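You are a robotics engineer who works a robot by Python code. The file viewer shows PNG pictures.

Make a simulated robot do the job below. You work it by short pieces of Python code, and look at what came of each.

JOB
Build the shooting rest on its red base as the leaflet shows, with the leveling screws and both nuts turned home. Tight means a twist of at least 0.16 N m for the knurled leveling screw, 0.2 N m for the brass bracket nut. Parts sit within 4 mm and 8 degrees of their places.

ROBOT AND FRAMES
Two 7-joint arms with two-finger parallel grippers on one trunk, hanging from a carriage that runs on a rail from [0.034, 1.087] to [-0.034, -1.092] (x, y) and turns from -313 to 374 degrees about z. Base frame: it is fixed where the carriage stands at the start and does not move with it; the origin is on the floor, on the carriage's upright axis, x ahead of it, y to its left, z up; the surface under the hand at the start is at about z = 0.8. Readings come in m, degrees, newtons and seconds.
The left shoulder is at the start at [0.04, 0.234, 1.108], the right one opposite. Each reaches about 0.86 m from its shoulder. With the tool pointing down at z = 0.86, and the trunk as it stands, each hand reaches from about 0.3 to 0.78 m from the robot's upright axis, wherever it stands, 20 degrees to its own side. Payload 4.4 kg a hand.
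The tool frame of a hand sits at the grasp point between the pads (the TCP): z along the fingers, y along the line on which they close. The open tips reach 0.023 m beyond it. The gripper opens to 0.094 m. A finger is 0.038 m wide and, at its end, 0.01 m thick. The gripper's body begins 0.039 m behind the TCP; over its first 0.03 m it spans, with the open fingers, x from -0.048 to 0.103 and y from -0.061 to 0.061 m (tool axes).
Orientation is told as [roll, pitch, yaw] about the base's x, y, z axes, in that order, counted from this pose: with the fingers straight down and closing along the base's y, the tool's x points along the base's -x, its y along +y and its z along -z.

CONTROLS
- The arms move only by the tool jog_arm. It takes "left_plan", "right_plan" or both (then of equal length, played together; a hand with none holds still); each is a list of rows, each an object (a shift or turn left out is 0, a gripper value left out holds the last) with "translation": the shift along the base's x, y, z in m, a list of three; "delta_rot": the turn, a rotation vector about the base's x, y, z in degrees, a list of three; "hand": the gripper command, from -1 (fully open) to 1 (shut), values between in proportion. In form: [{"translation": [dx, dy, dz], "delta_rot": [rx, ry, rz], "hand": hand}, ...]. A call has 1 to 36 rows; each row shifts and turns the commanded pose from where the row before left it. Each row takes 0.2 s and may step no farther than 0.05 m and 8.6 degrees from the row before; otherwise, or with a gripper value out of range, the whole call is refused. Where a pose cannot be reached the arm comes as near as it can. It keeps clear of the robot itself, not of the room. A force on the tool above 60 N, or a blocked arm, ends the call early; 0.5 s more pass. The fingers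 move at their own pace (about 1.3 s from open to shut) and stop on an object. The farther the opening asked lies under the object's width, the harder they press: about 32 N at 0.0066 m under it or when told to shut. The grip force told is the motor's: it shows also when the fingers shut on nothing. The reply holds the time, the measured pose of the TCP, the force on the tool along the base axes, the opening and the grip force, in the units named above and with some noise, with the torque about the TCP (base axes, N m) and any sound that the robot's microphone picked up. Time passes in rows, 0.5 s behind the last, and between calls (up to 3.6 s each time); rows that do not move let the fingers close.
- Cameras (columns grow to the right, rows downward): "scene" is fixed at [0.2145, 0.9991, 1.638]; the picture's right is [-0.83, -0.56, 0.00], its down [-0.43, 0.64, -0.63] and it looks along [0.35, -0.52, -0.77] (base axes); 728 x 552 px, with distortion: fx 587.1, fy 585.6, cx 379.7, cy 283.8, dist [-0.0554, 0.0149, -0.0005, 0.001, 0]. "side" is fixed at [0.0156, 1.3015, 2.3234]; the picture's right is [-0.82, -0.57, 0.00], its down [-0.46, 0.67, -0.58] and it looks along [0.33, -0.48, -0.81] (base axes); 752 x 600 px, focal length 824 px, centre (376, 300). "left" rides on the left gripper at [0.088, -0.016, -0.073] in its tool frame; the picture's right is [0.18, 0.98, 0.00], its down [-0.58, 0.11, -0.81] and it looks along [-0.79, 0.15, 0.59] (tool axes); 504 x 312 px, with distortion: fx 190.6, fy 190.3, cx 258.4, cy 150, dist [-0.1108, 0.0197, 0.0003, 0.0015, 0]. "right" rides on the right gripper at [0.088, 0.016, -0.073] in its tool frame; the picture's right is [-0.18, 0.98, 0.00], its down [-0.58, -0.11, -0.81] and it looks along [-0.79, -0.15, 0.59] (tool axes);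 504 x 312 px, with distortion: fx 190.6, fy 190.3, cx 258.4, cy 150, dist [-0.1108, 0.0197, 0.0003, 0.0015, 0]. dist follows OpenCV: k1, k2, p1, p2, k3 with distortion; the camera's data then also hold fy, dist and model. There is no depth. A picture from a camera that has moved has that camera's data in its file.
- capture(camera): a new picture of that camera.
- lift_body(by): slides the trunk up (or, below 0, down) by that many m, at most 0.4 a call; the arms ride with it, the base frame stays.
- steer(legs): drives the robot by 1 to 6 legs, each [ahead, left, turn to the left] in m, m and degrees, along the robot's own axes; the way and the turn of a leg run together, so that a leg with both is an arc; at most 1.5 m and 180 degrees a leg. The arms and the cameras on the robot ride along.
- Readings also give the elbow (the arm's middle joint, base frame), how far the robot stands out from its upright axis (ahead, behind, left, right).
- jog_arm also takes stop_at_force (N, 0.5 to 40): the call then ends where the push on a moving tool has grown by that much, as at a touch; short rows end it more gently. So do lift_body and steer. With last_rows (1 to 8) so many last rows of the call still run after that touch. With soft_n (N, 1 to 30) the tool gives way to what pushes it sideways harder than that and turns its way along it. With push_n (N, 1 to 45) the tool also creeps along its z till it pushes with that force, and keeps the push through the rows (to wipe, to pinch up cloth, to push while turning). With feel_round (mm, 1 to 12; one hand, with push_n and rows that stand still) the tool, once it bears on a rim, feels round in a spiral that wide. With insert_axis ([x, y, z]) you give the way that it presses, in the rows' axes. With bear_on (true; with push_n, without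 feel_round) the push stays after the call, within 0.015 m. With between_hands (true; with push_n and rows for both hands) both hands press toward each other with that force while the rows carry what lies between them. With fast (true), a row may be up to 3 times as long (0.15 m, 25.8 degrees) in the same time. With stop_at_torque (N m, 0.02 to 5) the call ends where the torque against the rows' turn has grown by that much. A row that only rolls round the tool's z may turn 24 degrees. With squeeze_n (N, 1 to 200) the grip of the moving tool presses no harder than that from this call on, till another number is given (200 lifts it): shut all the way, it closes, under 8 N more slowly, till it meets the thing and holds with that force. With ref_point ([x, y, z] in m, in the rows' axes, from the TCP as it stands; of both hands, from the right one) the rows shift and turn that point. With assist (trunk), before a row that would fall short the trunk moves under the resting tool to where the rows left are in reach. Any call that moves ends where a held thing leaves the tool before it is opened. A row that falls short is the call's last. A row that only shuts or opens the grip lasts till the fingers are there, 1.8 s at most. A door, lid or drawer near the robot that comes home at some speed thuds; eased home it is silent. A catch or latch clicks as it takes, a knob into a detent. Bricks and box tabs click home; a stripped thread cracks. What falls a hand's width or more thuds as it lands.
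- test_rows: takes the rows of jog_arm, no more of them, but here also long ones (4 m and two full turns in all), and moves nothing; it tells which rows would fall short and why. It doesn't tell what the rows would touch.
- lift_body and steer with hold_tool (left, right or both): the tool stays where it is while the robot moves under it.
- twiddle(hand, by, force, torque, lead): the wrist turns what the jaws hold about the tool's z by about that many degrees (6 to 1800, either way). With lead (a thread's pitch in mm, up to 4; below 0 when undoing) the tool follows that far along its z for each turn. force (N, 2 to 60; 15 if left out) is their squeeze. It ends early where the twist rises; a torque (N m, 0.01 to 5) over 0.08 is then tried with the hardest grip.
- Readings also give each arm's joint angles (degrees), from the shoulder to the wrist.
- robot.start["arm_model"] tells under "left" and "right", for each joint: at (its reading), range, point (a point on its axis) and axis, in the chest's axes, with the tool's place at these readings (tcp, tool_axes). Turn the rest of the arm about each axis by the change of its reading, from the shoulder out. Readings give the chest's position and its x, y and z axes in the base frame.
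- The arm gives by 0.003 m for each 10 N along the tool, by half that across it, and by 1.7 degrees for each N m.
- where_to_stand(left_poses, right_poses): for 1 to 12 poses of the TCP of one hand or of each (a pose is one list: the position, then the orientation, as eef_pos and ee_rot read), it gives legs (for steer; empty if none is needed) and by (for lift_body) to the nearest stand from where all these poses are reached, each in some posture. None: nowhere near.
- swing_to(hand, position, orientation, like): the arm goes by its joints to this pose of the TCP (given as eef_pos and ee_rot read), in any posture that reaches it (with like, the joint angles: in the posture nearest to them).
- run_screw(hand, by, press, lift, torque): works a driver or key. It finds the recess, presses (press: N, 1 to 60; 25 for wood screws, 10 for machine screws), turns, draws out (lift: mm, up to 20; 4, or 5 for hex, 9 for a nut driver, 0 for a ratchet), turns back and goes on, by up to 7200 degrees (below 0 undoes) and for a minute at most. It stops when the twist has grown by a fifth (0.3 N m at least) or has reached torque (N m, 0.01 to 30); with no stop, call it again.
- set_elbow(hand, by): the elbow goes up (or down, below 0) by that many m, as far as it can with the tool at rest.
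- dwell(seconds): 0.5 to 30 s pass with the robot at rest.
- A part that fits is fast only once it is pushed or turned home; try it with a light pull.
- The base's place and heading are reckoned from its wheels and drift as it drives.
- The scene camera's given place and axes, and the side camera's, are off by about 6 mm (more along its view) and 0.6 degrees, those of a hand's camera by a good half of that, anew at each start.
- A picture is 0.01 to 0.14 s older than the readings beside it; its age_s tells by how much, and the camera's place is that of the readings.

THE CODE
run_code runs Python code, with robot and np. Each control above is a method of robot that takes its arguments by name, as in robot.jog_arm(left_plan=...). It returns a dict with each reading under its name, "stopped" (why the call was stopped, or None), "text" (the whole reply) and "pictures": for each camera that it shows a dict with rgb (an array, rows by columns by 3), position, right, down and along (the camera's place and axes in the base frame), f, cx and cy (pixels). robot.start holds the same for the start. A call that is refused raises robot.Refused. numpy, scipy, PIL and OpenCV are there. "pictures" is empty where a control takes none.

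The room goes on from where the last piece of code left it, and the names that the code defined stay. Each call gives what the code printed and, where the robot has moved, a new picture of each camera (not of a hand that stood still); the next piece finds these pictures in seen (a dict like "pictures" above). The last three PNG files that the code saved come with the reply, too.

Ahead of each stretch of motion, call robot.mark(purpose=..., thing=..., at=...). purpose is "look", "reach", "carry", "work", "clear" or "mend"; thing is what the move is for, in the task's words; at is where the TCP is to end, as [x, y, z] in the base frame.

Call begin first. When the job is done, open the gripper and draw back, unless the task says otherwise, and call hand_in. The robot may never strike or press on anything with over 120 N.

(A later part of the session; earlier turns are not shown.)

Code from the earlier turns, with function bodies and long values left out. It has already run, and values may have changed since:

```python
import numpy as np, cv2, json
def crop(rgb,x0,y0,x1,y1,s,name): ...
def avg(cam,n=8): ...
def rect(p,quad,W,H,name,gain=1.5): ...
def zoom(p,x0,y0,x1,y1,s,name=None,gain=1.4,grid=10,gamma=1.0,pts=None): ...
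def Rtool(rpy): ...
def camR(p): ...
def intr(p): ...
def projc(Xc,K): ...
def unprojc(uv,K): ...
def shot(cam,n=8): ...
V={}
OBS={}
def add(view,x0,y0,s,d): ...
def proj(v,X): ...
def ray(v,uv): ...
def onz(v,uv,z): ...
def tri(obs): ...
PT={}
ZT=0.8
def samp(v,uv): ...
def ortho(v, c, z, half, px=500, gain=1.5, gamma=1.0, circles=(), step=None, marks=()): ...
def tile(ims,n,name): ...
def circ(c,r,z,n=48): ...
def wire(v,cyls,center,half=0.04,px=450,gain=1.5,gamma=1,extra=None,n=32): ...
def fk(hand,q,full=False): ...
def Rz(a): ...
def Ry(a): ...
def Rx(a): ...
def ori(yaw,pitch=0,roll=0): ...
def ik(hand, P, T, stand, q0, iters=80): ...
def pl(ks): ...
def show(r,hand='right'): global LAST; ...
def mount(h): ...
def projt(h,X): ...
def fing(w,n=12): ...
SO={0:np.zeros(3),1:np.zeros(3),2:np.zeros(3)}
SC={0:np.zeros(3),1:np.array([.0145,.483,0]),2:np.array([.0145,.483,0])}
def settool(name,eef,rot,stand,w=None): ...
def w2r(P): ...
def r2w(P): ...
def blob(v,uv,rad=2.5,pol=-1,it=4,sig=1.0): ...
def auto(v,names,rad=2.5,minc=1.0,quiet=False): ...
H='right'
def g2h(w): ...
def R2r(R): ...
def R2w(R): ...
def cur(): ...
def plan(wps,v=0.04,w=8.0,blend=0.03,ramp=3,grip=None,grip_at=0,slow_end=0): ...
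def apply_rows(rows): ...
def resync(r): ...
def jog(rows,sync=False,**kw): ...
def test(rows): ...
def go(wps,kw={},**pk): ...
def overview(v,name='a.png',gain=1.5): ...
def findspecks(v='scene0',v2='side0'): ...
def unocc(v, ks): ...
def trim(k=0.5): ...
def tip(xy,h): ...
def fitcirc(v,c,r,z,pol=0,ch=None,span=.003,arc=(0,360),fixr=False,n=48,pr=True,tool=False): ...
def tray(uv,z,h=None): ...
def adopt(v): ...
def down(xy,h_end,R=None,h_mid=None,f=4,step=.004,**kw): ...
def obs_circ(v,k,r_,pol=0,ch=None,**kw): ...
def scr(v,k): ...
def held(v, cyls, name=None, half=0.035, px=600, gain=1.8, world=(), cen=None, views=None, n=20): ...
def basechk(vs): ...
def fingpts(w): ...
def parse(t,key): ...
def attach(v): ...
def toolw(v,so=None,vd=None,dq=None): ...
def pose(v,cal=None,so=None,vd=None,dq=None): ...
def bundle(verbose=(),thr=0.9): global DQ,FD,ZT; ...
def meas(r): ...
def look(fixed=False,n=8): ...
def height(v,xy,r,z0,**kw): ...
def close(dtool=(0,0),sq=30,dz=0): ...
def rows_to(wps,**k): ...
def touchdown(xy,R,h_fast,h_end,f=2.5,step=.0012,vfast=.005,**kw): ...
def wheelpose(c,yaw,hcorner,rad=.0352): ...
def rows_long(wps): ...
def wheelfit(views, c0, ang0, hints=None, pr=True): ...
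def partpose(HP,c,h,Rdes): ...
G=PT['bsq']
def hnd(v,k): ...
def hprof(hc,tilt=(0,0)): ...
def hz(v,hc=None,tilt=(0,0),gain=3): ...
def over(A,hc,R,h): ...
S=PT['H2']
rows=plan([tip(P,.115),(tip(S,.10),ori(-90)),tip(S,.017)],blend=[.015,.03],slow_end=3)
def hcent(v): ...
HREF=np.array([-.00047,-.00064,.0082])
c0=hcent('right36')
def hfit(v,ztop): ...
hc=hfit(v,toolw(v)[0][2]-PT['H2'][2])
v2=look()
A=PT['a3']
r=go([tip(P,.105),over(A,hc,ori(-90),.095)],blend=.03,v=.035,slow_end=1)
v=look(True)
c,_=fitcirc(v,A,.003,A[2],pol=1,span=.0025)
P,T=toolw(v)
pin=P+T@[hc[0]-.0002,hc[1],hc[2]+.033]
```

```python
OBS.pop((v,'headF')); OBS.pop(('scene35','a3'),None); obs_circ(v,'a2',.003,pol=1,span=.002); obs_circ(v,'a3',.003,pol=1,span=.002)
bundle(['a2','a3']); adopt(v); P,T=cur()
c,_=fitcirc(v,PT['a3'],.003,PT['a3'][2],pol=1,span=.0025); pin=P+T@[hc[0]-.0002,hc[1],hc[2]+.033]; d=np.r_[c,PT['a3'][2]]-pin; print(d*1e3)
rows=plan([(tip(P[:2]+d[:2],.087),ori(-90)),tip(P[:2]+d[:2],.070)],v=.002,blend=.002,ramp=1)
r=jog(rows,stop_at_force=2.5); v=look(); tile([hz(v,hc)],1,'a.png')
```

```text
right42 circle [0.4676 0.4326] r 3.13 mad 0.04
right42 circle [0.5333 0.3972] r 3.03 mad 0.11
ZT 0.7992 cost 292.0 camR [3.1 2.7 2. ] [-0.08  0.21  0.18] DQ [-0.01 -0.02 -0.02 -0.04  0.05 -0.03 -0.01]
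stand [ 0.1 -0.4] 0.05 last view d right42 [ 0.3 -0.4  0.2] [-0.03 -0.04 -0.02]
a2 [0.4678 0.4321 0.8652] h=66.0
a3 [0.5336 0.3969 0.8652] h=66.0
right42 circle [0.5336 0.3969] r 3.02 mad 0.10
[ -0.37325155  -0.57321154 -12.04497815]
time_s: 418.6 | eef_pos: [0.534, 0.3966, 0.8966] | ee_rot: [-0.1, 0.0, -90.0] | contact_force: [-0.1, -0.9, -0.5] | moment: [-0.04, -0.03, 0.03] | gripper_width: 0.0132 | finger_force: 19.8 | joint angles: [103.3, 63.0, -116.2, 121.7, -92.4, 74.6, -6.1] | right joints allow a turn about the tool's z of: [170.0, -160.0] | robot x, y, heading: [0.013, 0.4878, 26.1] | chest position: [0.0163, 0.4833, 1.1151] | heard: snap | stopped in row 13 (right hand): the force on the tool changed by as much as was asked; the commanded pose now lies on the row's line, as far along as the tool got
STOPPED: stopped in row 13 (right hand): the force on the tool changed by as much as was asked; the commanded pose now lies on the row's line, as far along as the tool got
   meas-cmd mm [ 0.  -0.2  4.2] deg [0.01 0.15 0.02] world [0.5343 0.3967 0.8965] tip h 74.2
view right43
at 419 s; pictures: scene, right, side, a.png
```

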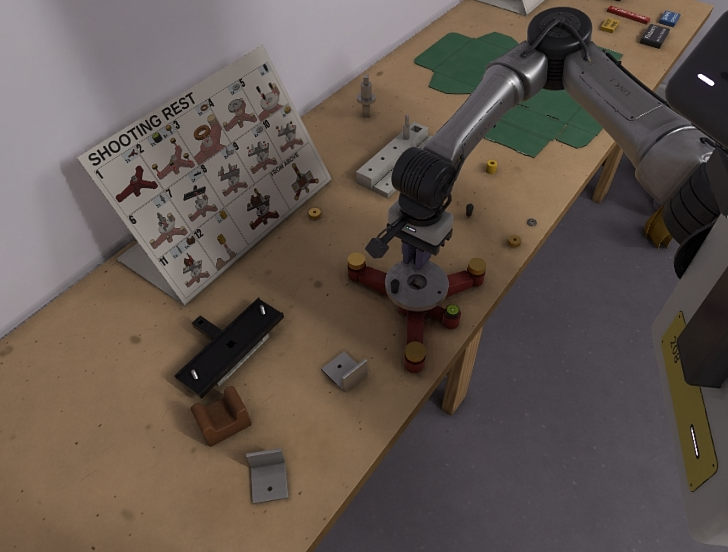

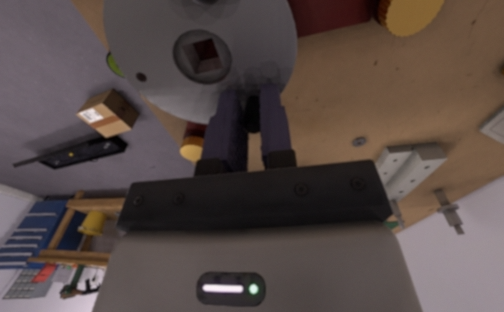

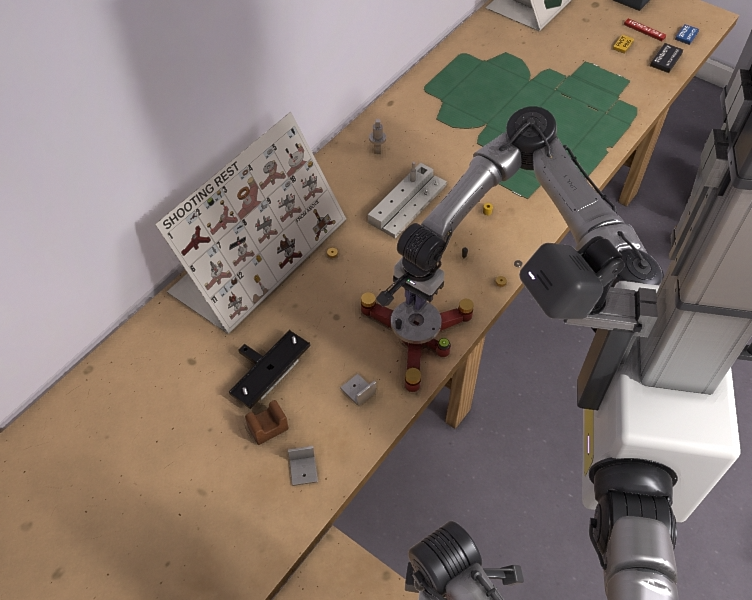

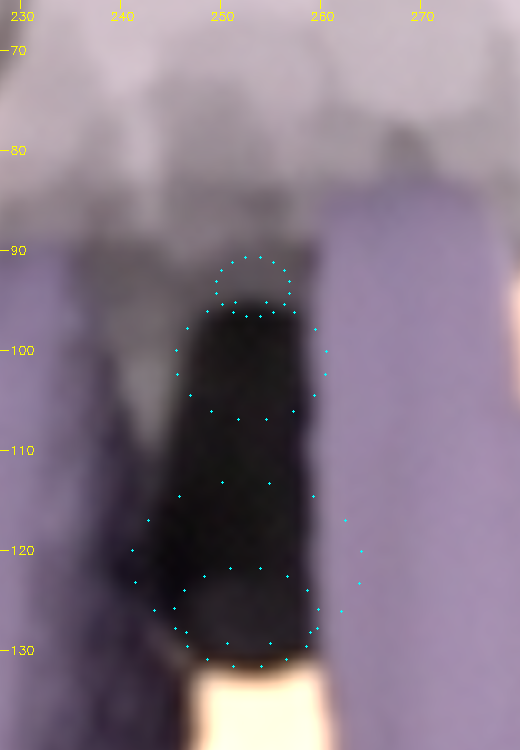

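```python
P,T=cur(); S=PT['H1']
robot.mark(purpose='clear',thing='wheel handle',at=tip(P,.11).tolist())
r=jog([{'hand':g2h(.032)}]); trim(.5)
robot.mark(purpose='reach',thing='wheel handle',at=tip(S,.017).tolist())
rows=plan([tip(P,.115),(tip(S,.09),ori(-90)),tip(S,.017)],blend=[.015,.03],slow_end=3)
r=jog(rows); v=look(True); overview(v,gain=2); print('elbow',r['right_elbow'])
auto(v,['t30','t2','t1','t3','t28','t31','t27'],2.5,1.3); bundle(); adopt(v)
hc=hfit(v,toolw(v)[0][2]-PT['H1'][2]); print(hc); tile([hz(v,hc)],1,'b.png')
```

```text
time_s: 419.4 | eef_pos: [0.534, 0.3967, 0.8966] | ee_rot: [-0.1, 0.0, -90.0] | contact_force: [-0.6, 1.0, 0.1] | mean force: [-0.15, 0.1, 0.1] | moment: [0.01, 0.0, 0.0] | gripper_width: 0.0314 | finger_force: 0.0 | joint angles: [103.3, 63.0, -116.2, 121.7, -92.4, 74.6, -6.1] | right joints allow a turn about the tool's z of: [170.0, -160.0] | robot x, y, heading: [0.013, 0.4878, 26.1] | chest position: [0.0163, 0.4834, 1.1151]
   meas-cmd mm [0.  0.1 0. ] deg [0. 0. 0.] world [0.5343 0.3968 0.8965] tip h 74.2
time_s: 422.1 | eef_pos: [0.5394, 0.1816, 0.8394] | ee_rot: [-0.1, 0.0, -90.0] | contact_force: [-0.4, 0.1, 0.2] | moment: [-0.01, 0.0, -0.02] | gripper_width: 0.0314 | finger_force: 0.1 | joint angles: [99.2, 94.4, -117.0, 118.5, -99.3, 74.8, -38.2] | right joints allow a turn about the tool's z of: [210.0, -130.0] | robot x, y, heading: [0.013, 0.4878, 26.1] | chest position: [0.0138, 0.4839, 1.1066]
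   meas-cmd mm [0.4 1.  0. ] deg [0.03 0.14 0.02] world [0.5399 0.1817 0.8392] tip h 17.0
view right44
elbow [0.3232, -0.0438, 1.0915]
right44 t2(1.6,1.6) t1(7.5,1.9) t3(6.0,2.0) t28(7.4,1.9)
  res right44 t2 [-0.07 -2.38]
ZT 0.7992 cost 310.4 camR [3.1 2.7 2. ] [-0.06  0.21  0.18] DQ [-0.01 -0.02 -0.01 -0.04  0.04 -0.03  0.  ]
stand [ 0.1 -0.4] 0.05 last view d right44 [ 0.  -0.6  0.5] [ 0.02 -0.11 -0.11]
[0.0013213  0.00057159 0.00722086]
at 422 s; pictures: scene, right, side, a.png, b.png
```

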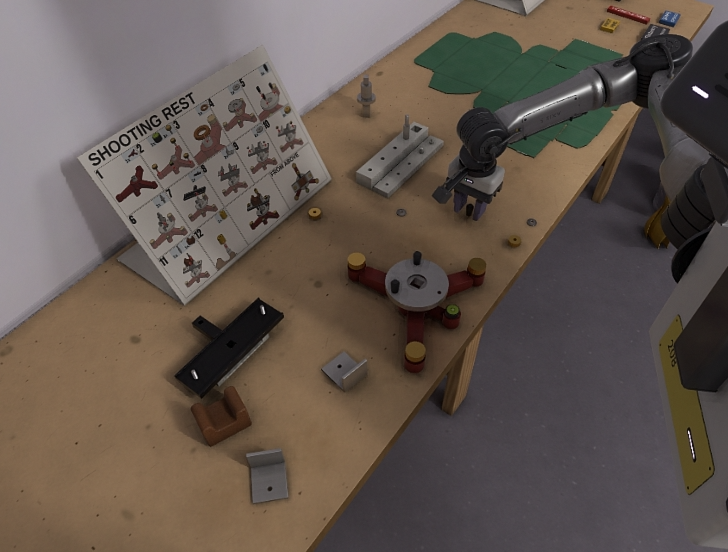

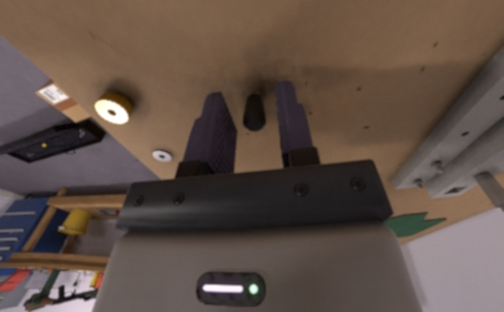

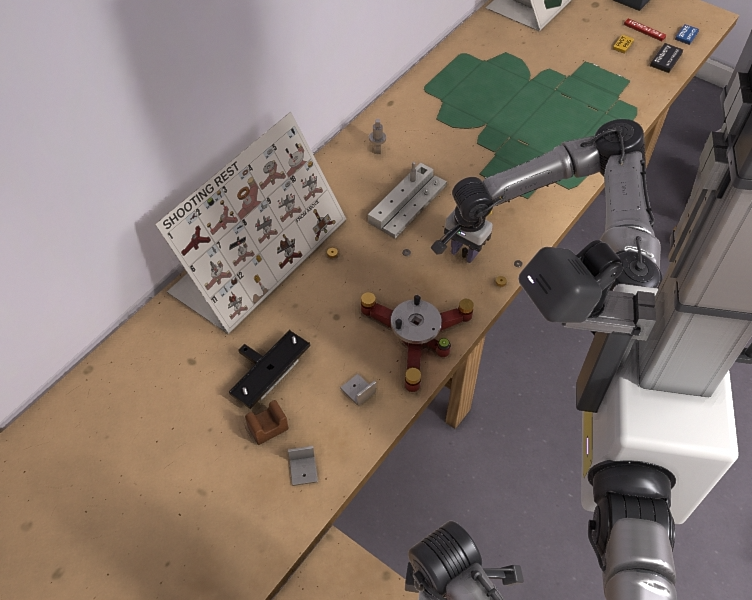

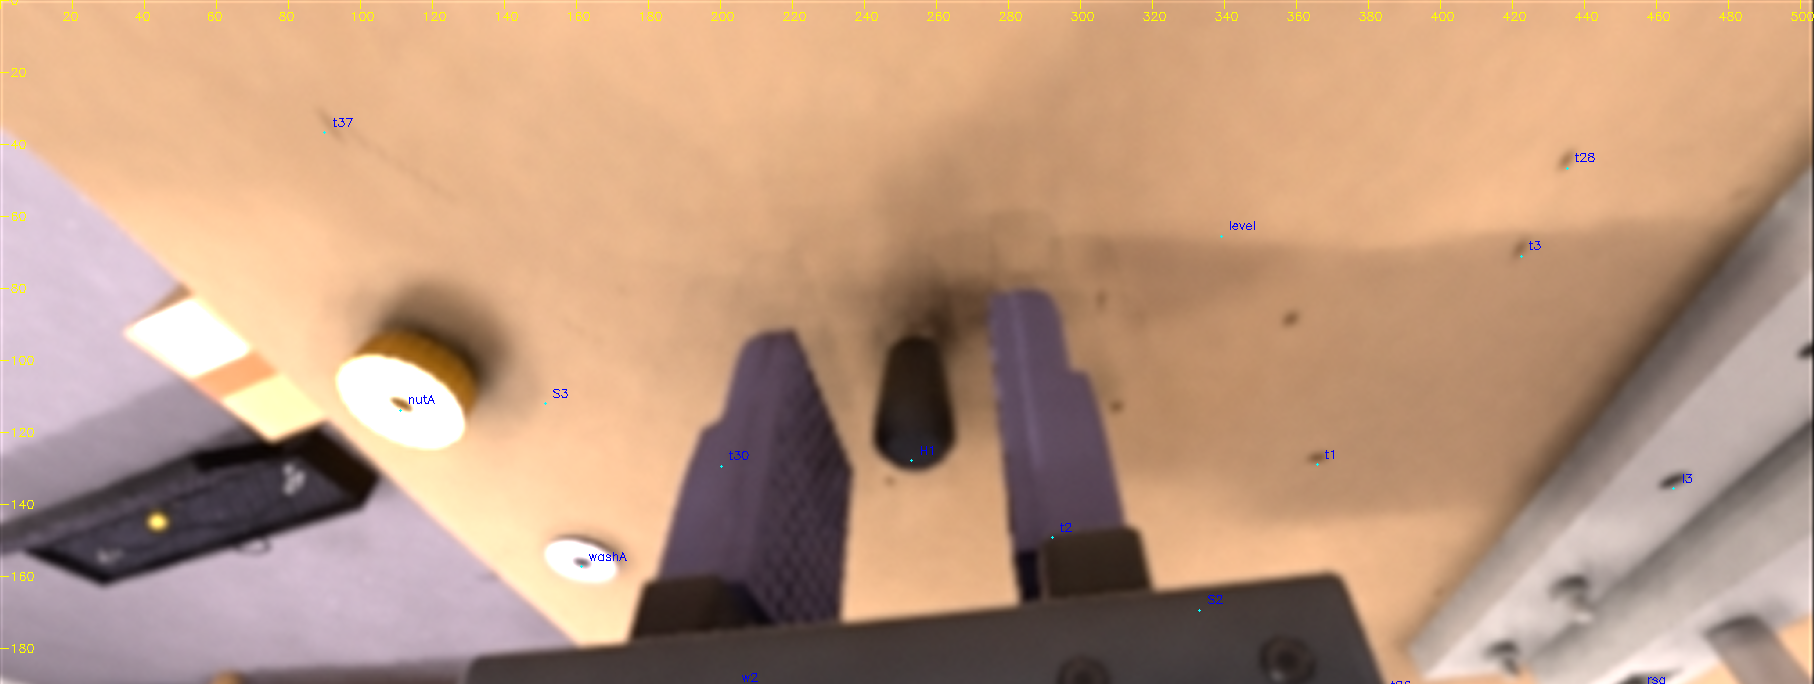

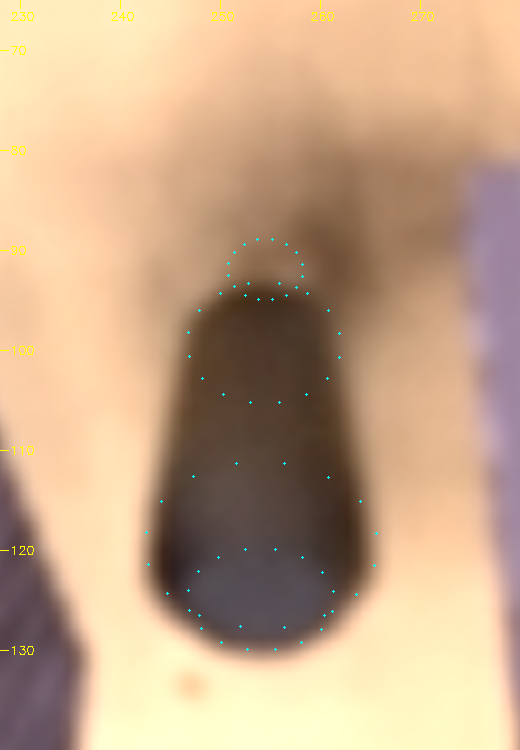

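```python
OBS.pop((v,'t2')); add(v,0,0,3.6,dict(nutA=(401,404),washA=(582,562),l3=(1673,482))); bundle(); adopt(v)
hc=hfit(v,toolw(v)[0][2]-PT['H1'][2]); print(hc)
r=close((0,hc[1]+.0004),sq=25); v2=look(); hc[1]=-.0005
tile([hz('right37',HREF),hz(v2,hc)],3,'b.png')
if .012<r['right_gripper_width']<.015:
    A=PT['a2']; trim(.3); P,T=cur()
    robot.mark(purpose='carry',thing='wheel handle',at=tip(A,.075).tolist())
    r=go([tip(P,.11),over(A,hc,ori(-90),.097)],blend=.03,v=.035,slow_end=1); v=look(True); overview(v,gain=2)
```

```text
ZT 0.7991 cost 298.0 camR [3.1 2.6 2. ] [-0.07  0.21  0.18] DQ [-0.02 -0.03 -0.01 -0.05  0.04 -0.03 -0.  ]
stand [ 0.1 -0.4] 0.05 last view d right44 [-0.2 -0.5  1.1] [-0.04 -0.02 -0.04]
[0.00069928 0.00043714 0.00793541]
time_s: 423.4 | eef_pos: [0.5394, 0.1814, 0.8396] | ee_rot: [-0.1, 0.0, -90.0] | contact_force: [0.0, 0.6, 0.3] | moment: [-0.03, -0.01, -0.02] | gripper_width: 0.0138 | finger_force: 19.1 | joint angles: [99.2, 94.4, -117.0, 118.6, -99.3, 74.8, -38.2] | right joints allow a turn about the tool's z of: [210.0, -130.0] | robot x, y, heading: [0.013, 0.4878, 26.1] | chest position: [0.0138, 0.4839, 1.1066]
   meas-cmd mm [-0.6  0.8 -0.7] deg [0.02 0.01 0.02] world [0.5399 0.1815 0.8394] tip h 17.3
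view right45
time_s: 426.5 | eef_pos: [0.469, 0.4321, 0.9185] | ee_rot: [0.4, 0.1, -90.1] | contact_force: [0.2, -0.3, -0.4] | moment: [0.01, 0.02, -0.01] | gripper_width: 0.0137 | finger_force: 19.9 | joint angles: [105.2, 58.3, -113.7, 132.1, -91.7, 76.7, 8.6] | right joints allow a turn about the tool's z of: [160.0, -180.0] | robot x, y, heading: [0.013, 0.4878, 26.1] | chest position: [0.0144, 0.4849, 1.1098]
   meas-cmd mm [ 0.9  0.7 -0.7] deg [ 0.1  -0.34 -0.08] world [0.4692 0.4322 0.9183] tip h 96.3
view right46
at 427 s; pictures: scene, right, side, b.png, a.png
```

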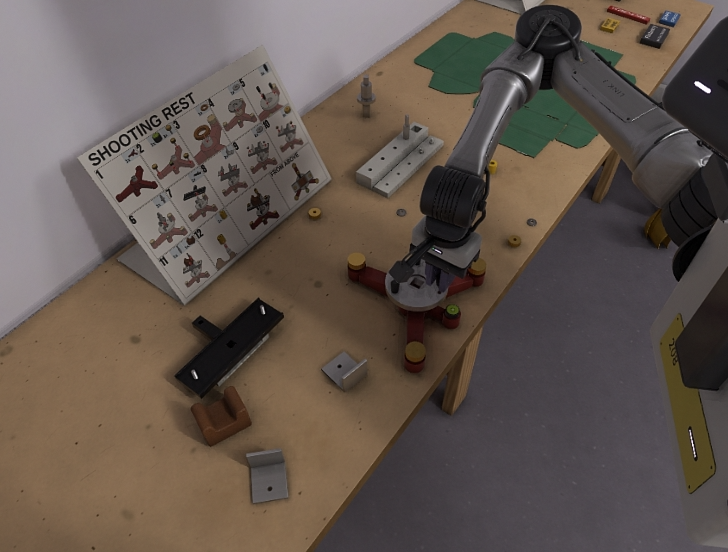

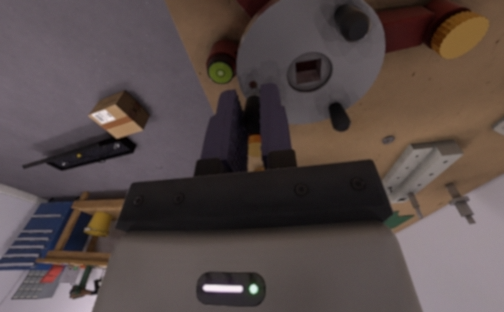

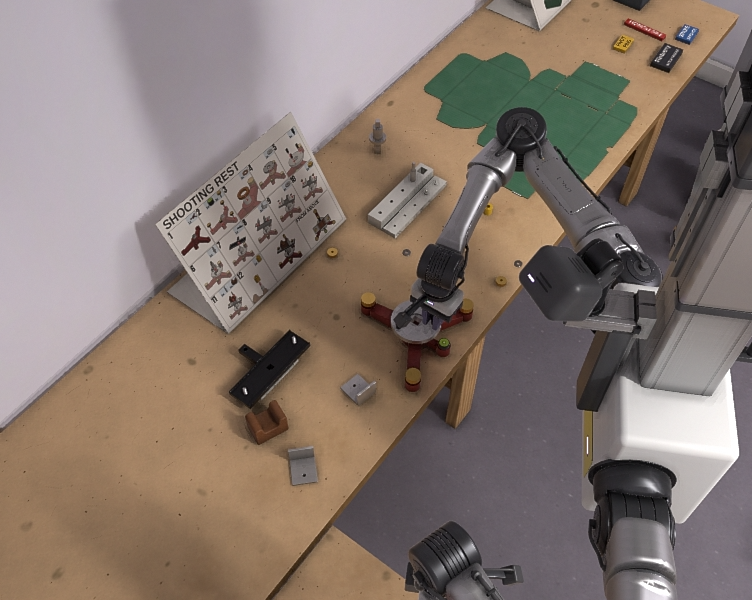

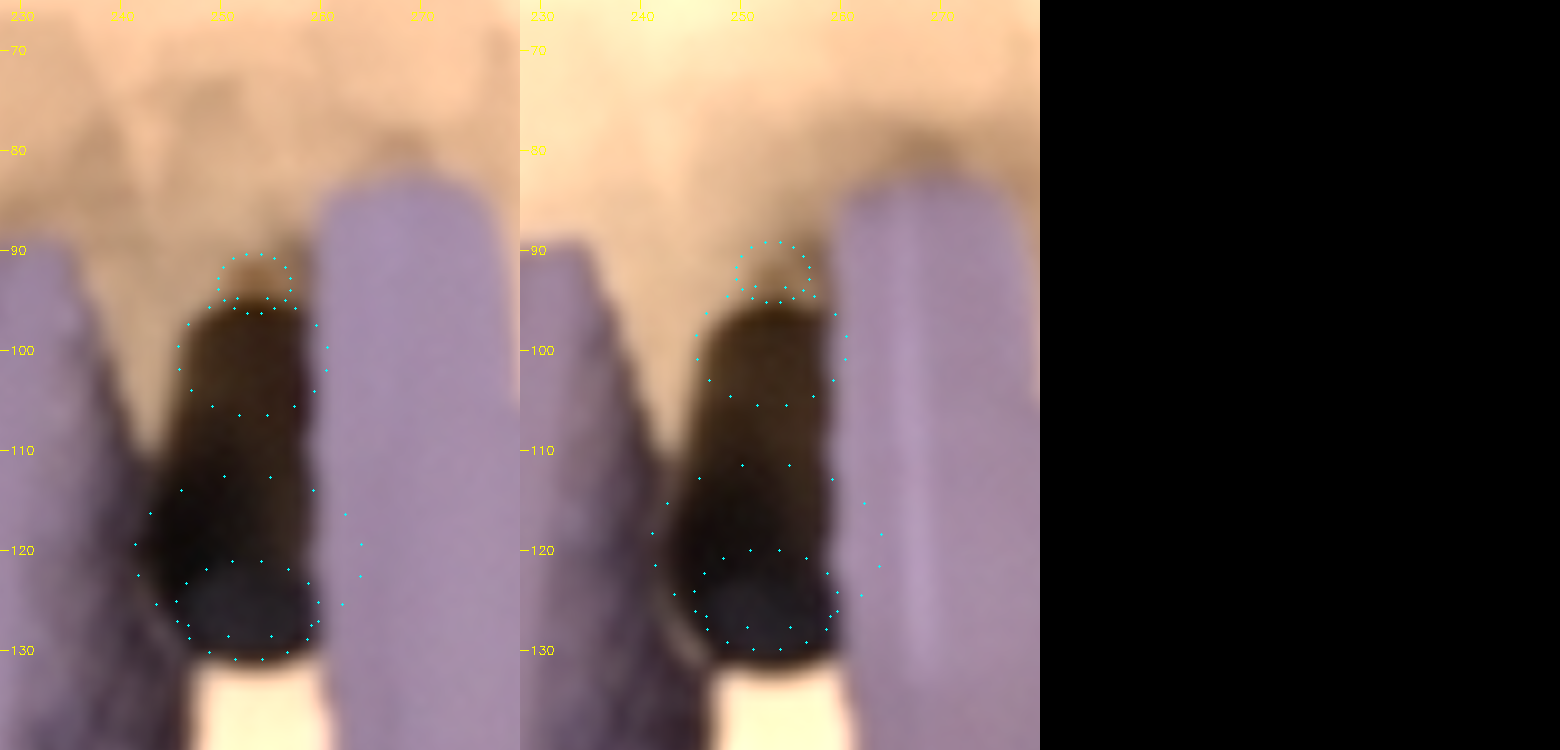

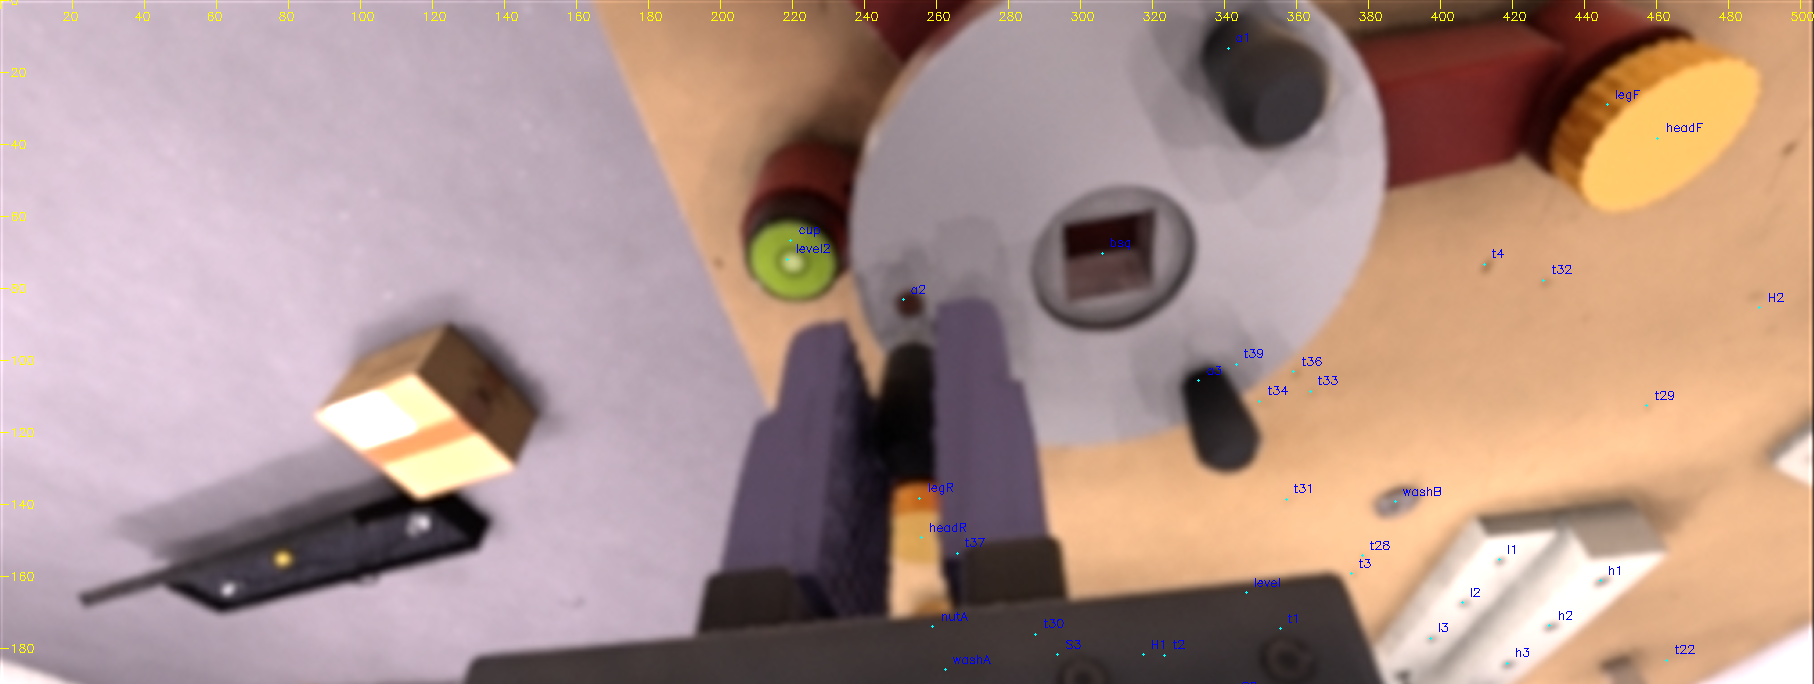

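```python
hc=np.array([-.0003,-.0005,.0079])
auto(v,['t4','t32','t36','h1','l1','l2','l3','h2','h3'],2.2,1.3); obs_circ(v,'headF',.0158,ch=(0,1,-.5),pol=0,span=.002); add(v,0,0,3.6,dict(level2=(792,262)))
obs_circ(v,'a2',.003,pol=1,span=.002)
bundle(['a2']); adopt(v); P,T=cur()
c,_=fitcirc(v,PT['a2'],.003,PT['a2'][2],pol=1,span=.0025); pin=P+T@[hc[0]-.0002,hc[1],hc[2]+.033]; d=np.r_[c,PT['a2'][2]]-pin; print(d*1e3)
rows=plan([(tip(P[:2]+d[:2],.087),ori(-90)),tip(P[:2]+d[:2],.070)],v=.002,blend=.002,ramp=1)
r=jog(rows,stop_at_force=2.5); v=look(); tile([hz(v,hc)],1,'a.png')
```

```text
right46 t4(5.2,1.1) t32(2.8,1.0) t36(2.6,0.9) h1(10.9,0.6) l1(9.4,0.4) l2(7.3,0.6) l3(5.8,0.5) h2(10.2,0.5) h3(8.4,0.5)
right46 circle [0.6371 0.4345] r 15.72 mad 0.11
right46 circle [0.469  0.4308] r 3.08 mad 0.08
ZT 0.7991 cost 305.5 camR [3.1 2.6 2. ] [-0.08  0.21  0.18] DQ [-0.02 -0.02 -0.01 -0.05  0.05 -0.03 -0.01]
stand [ 0.1 -0.4] 0.06 last view d right46 [-0.9  0.8 -0.4] [-0.02  0.02 -0.  ]
a2 [0.468  0.4321 0.8652] h=66.1
right46 circle [0.4681 0.4319] r 3.07 mad 0.08
[ -0.86958909  -0.16932099 -11.97240072]
time_s: 429.7 | eef_pos: [0.4681, 0.432, 0.8968] | ee_rot: [0.0, 0.0, -90.2] | contact_force: [0.6, 0.9, 1.3] | moment: [0.05, -0.02, 0.03] | gripper_width: 0.0137 | finger_force: 19.8 | joint angles: [102.4, 57.9, -114.7, 131.5, -94.4, 75.2, 9.1] | right joints allow a turn about the tool's z of: [160.0, -180.0] | robot x, y, heading: [0.013, 0.4878, 26.1] | chest position: [0.0145, 0.4852, 1.1098] | heard: snap | stopped in row 13 (right hand): the force on the tool changed by as much as was asked; the commanded pose now lies on the row's line, as far along as the tool got
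STOPPED: stopped in row 13 (right hand): the force on the tool changed by as much as was asked; the commanded pose now lies on the row's line, as far along as the tool got
   meas-cmd mm [-0.1 -0.2  4.5] deg [ 0.    0.06 -0.18] world [0.4682 0.4321 0.8966] tip h 74.5
view right47
at 430 s; pictures: scene, right, side, a.png
```

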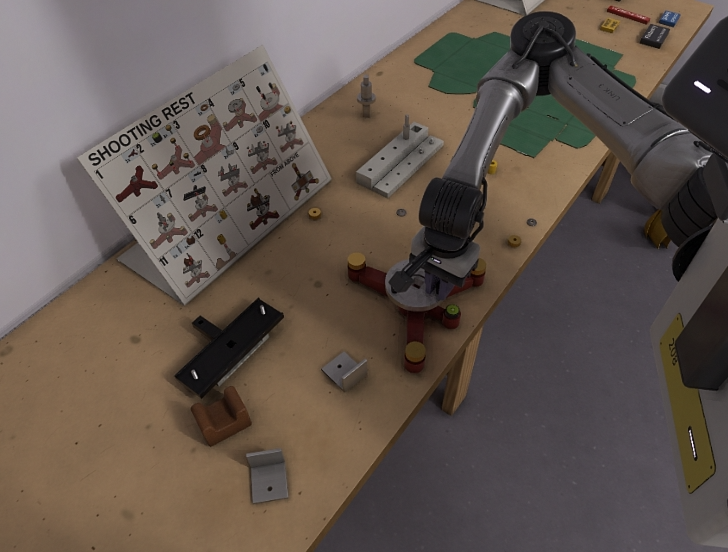

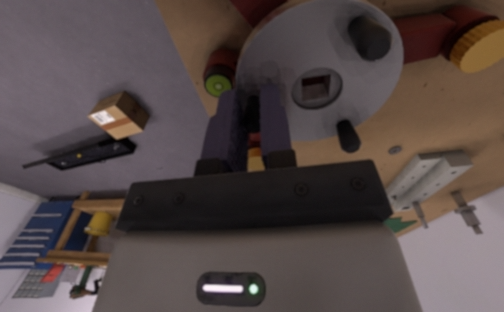

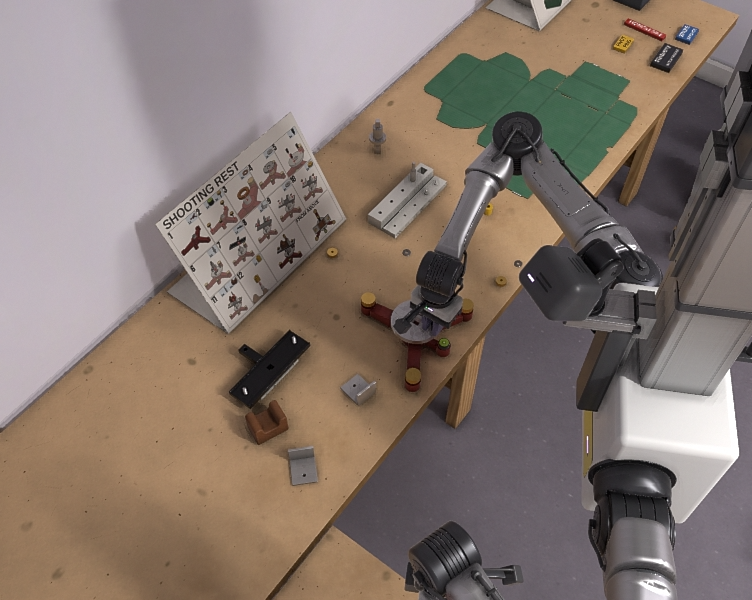

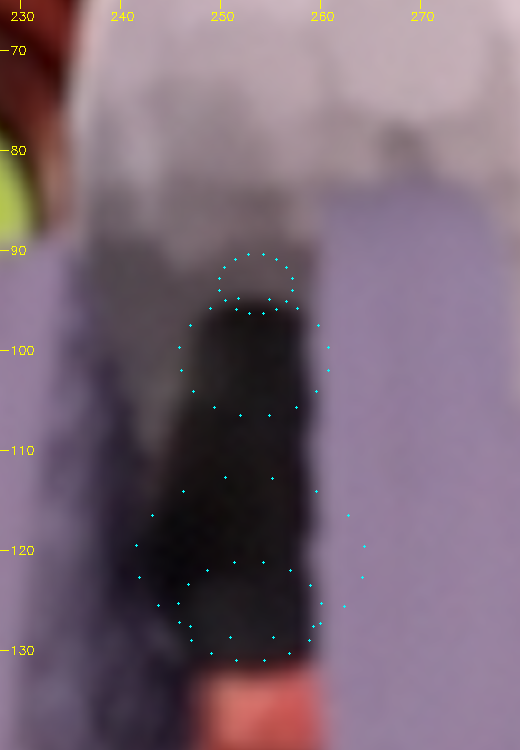

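```python
pc=PT['posttop']; print(pc,pc[2]-ZT)
def sq(c,a,ang,z,n=6):
    cs=[np.array([c[0],c[1],z])+Rz(ang)@np.array([sx*a/2,sy*a/2,0]) for sx,sy in((1,1),(-1,1),(-1,-1),(1,-1))]
    return np.vstack([np.linspace(cs[i],cs[(i+1)%4],n,endpoint=False) for i in range(4)])
def postw(v,c,ang,px=600,gain=1.8):
    ex=np.vstack([sq(c,.0175,ang,ZT,4),sq(c,.012,ang,ZT+.103,3),sq(c,.012,ang,ZT+.087,3)])
    return wire(v,[(c,.0125,None,ZT+.087),(c,.022,ZT+.041,ZT+.047)],[c[0],c[1],ZT+.05],.06,px,gain,extra=ex,n=12)
tile([postw(vv,pc,35) for vv in('scene1','side1','right47','right42','right39','right1')],3,'a.png')
for vv,pts in(('right22',[(357,127),(414,162),(340,160)]),('right13',[(38,62),(42,140)]),('right12',[(470,120),(490,135)])):
    print(vv,[onz(vv,np.array(p,float),0.).round(2) for p in pts])
```

```text
[0.91276285 0.00536002 0.90158564] 0.10248575827801742
right22 [array([-0.66,  1.01,  0.  ]), array([-1.67,  1.06,  0.  ]), array([-0.91,  1.4 ,  0.  ])]
right13 [array([-0.67,  1.  ,  0.  ]), array([-1.65,  1.04,  0.  ])]
right12 [array([-0.63, -1.06,  0.  ]), array([-0.86, -1.38,  0.  ])]
at 430 s; pictures: a.png
```

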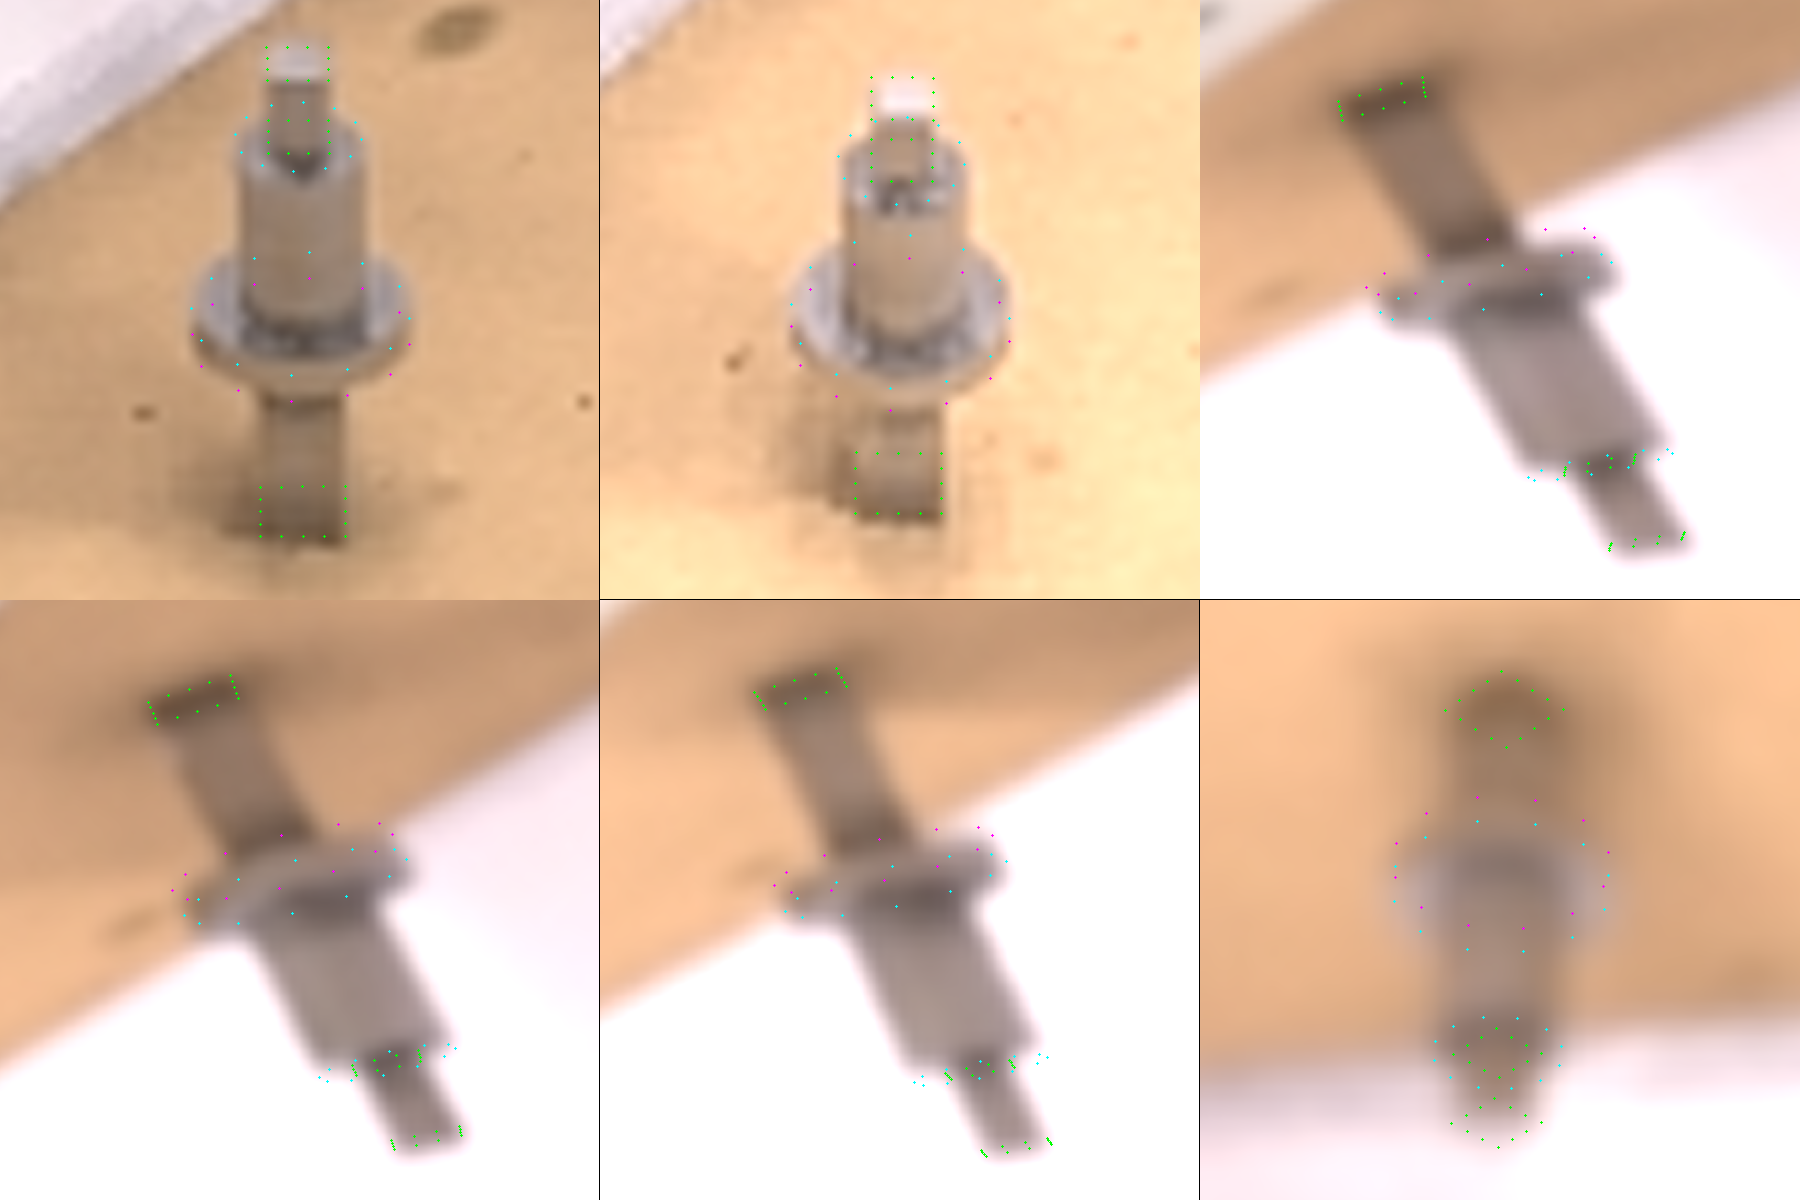

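```python
q0=LAST['right_joint angles']
for hd,y0 in((70,.08),(78,.06),(85,.06)):
    st=np.array([.0312*y0,y0,1.11,hd]); print(hd,y0)
    for nm,pp in(('hold',(tip((.72,.10),.17),ori(-55))),('pre',(tip(pc,.135),ori(-55))),('grip',(tip(pc,.089),ori(-55))),('lift',(tip(pc,.14),ori(-55))),('hub',(tip(G,.17),ori(-89))),('seat',(tip(G,.11),ori(-89)))):
        q,e,a,el=ik('right',pp[0],pp[1],st,[70,90,-90,80,-85,80,-90]); print('  ',nm,q.round(0),round(e,4),el.round(2))
r=robot.where_to_stand(right_poses=[list(tip(pc,.089))+[0,0,-55],list(tip(pc,.14))+[0,0,-55],list(tip(G,.17))+[0,0,-89],list(tip(G,.11))+[0,0,-89]]); print(r['text'])
```

```text
70 0.08
   hold [ 53. 114. -61. 102. -77.  81. -64.] 0.0 [ 0.54 -0.17  1.2 ]
   pre [  67.   92.  -67.   41.  -89.   91. -106.] 0.0 [ 0.6  -0.07  1.12]
   grip [  63.   91.  -75.   41.  -81.   83. -106.] 0.0 [ 0.6  -0.07  1.11]
   lift [  68.   92.  -66.   41.  -91.   91. -106.] 0.0 [ 0.6  -0.07  1.12]
   hub [ 98.  62. -94. 104. -85.  92.  21.] 0.0 [0.6  0.12 1.14]
   seat [ 89.  62. -91. 104. -91.  88.  21.] 0.0 [0.6  0.12 1.11]
78 0.06
   hold [ 55. 123. -70. 103. -74.  76. -66.] 0.0 [ 0.53 -0.16  1.22]
   pre [  55.  103.  -74.   43.  -71.   83. -107.] 0.0 [ 0.59 -0.07  1.15]
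   grip [  57.  101.  -85.   42.  -65.   77. -108.] 0.0 [ 0.6  -0.06  1.13]
   lift [  54.  103.  -73.   43.  -72.   84. -107.] 0.0 [ 0.59 -0.07  1.15]
   hub [ 95.  72. -89. 106. -87.  95.  22.] 0.0 [0.61 0.12 1.12]
   seat [ 85.  72. -87. 107. -92.  89.  22.] 0.0 [0.61 0.12 1.1 ]
85 0.06
   hold [ 59. 133. -79. 104. -72.  74. -70.] 0.0 [ 0.52 -0.14  1.23]
   pre [  62.  110.  -90.   41.  -64.   81. -112.] 0.0 [ 0.59 -0.04  1.16]
   grip [  68.  108. -101.   40.  -61.   76. -113.] 0.0 [ 0.6  -0.04  1.14]
   lift [  61.  111.  -89.   41.  -64.   81. -112.] 0.0 [ 0.59 -0.04  1.16]
   hub [ 87.  83. -79. 111. -88.  97.  23.] 0.0 [0.61 0.13 1.11]
   seat [ 78.  83. -79. 112. -92.  89.  23.] 0.0 [0.61 0.12 1.1 ]
legs: None
by: None
at 430 s; pictures: scene, side
```

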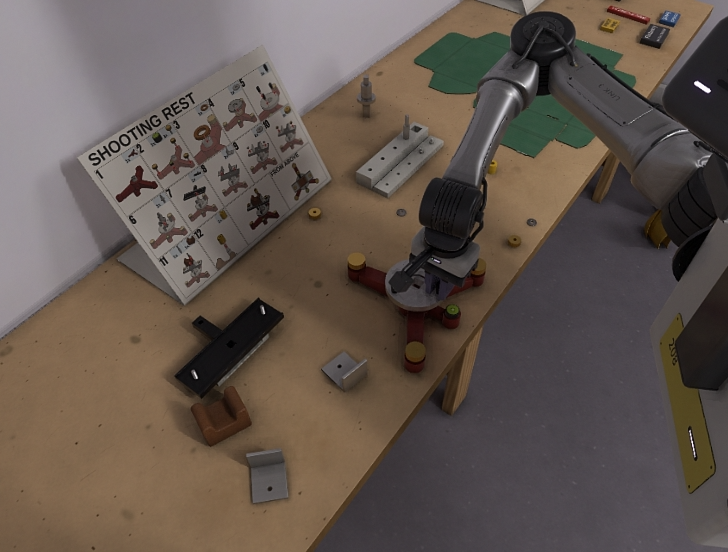

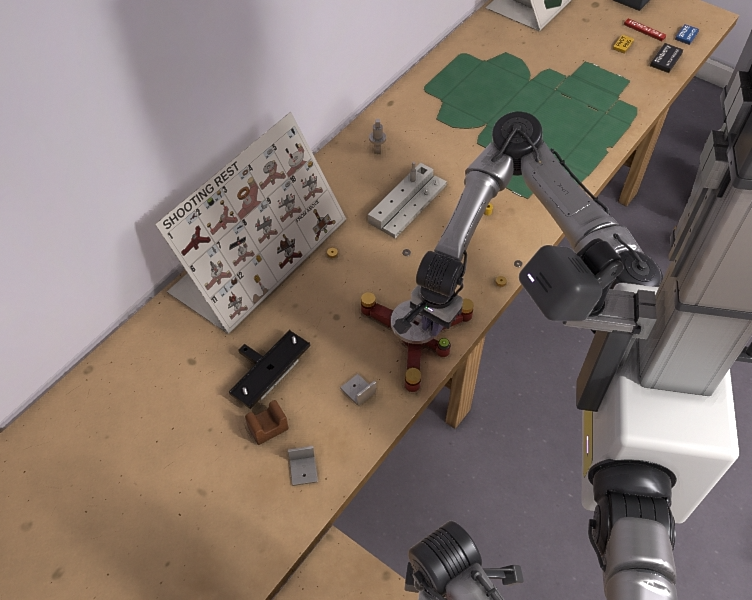

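```python
P,T=cur()
robot.mark(purpose='clear',thing='wheel handle',at=tip(P,.12).tolist())
r=jog([{'hand':g2h(.032)}]); trim(.5)
robot.mark(purpose='reach',thing='centre post',at=tip(pc,.089).tolist())
rows=plan([tip(P,.135),(tip((.72,.10),.16),ori(-55))],blend=.025); test(rows)
r=jog(rows); v=look(); print('elbow',r['right_elbow'])
d=Rz(-26.1)@np.array([-.0126,-.404,0])
r=show(robot.steer(legs=[[d[0],d[1],0],[0,0,46]],hold_tool='right')); print(r['right_elbow'],r['left_eef_pos'],r['left_elbow'])
STAND=3; SO[3]=SO[2].copy(); SC[3]=np.r_[r['chest position'][:2],0]; resync(r)
v=look(True); overview(v)
```

```text
time_s: 430.4 | eef_pos: [0.4663, 0.4315, 0.897] | ee_rot: [0.0, 0.0, -90.2] | contact_force: [0.4, -0.3, 0.8] | mean force: [0.21, 0.37, 0.12] | moment: [0.01, -0.02, 0.0] | gripper_width: 0.0313 | finger_force: 0.1 | joint angles: [102.4, 58.0, -114.7, 131.7, -94.5, 75.2, 9.2] | right joints allow a turn about the tool's z of: [160.0, -180.0] | robot x, y, heading: [0.013, 0.4878, 26.1] | chest position: [0.0144, 0.4851, 1.1098]
   meas-cmd mm [-1.8 -0.5  0.2] deg [-0.  0.  0.] world [0.4664 0.4316 0.8968] tip h 74.7
test: 14 every row is in reach
time_s: 433.7 | eef_pos: [0.7186, 0.1006, 0.9825] | ee_rot: [0.2, 0.1, -55.0] | contact_force: [-0.3, 0.0, -0.7] | moment: [-0.01, -0.02, -0.01] | gripper_width: 0.0313 | finger_force: 0.0 | joint angles: [110.9, 78.5, -110.8, 74.1, -85.9, 90.6, -103.9] | right joints allow a turn about the tool's z of: [270.0, -60.0] | robot x, y, heading: [0.013, 0.4878, 26.1] | chest position: [0.0152, 0.4832, 1.1115]
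   meas-cmd mm [-0.8  0.9  0.2] deg [ 0.24 -0.1   0.03] world [0.7192 0.1009 0.9823] tip h 160.2
view right48
elbow [0.4033, 0.0118, 1.1361]
time_s: 448.8 | eef_pos: [0.7203, 0.0989, 0.9809] | ee_rot: [0.2, 0.0, -55.0] | contact_force: [0.1, 0.0, 0.7] | moment: [0.0, -0.01, -0.01] | gripper_width: 0.0313 | finger_force: 0.0 | joint angles: [120.0, 113.7, -101.9, 103.3, -98.3, 107.8, -63.2] | robot x, y, heading: [0.0063, 0.0777, 72.1] | chest position: [0.0028, 0.0791, 1.1132]
[0.5423, -0.1603, 1.0443] [-0.2526, 0.4966, 1.0896] [-0.5311, 0.3276, 1.2453]
view right49
at 449 s; pictures: scene, right, left, side, a.png
```

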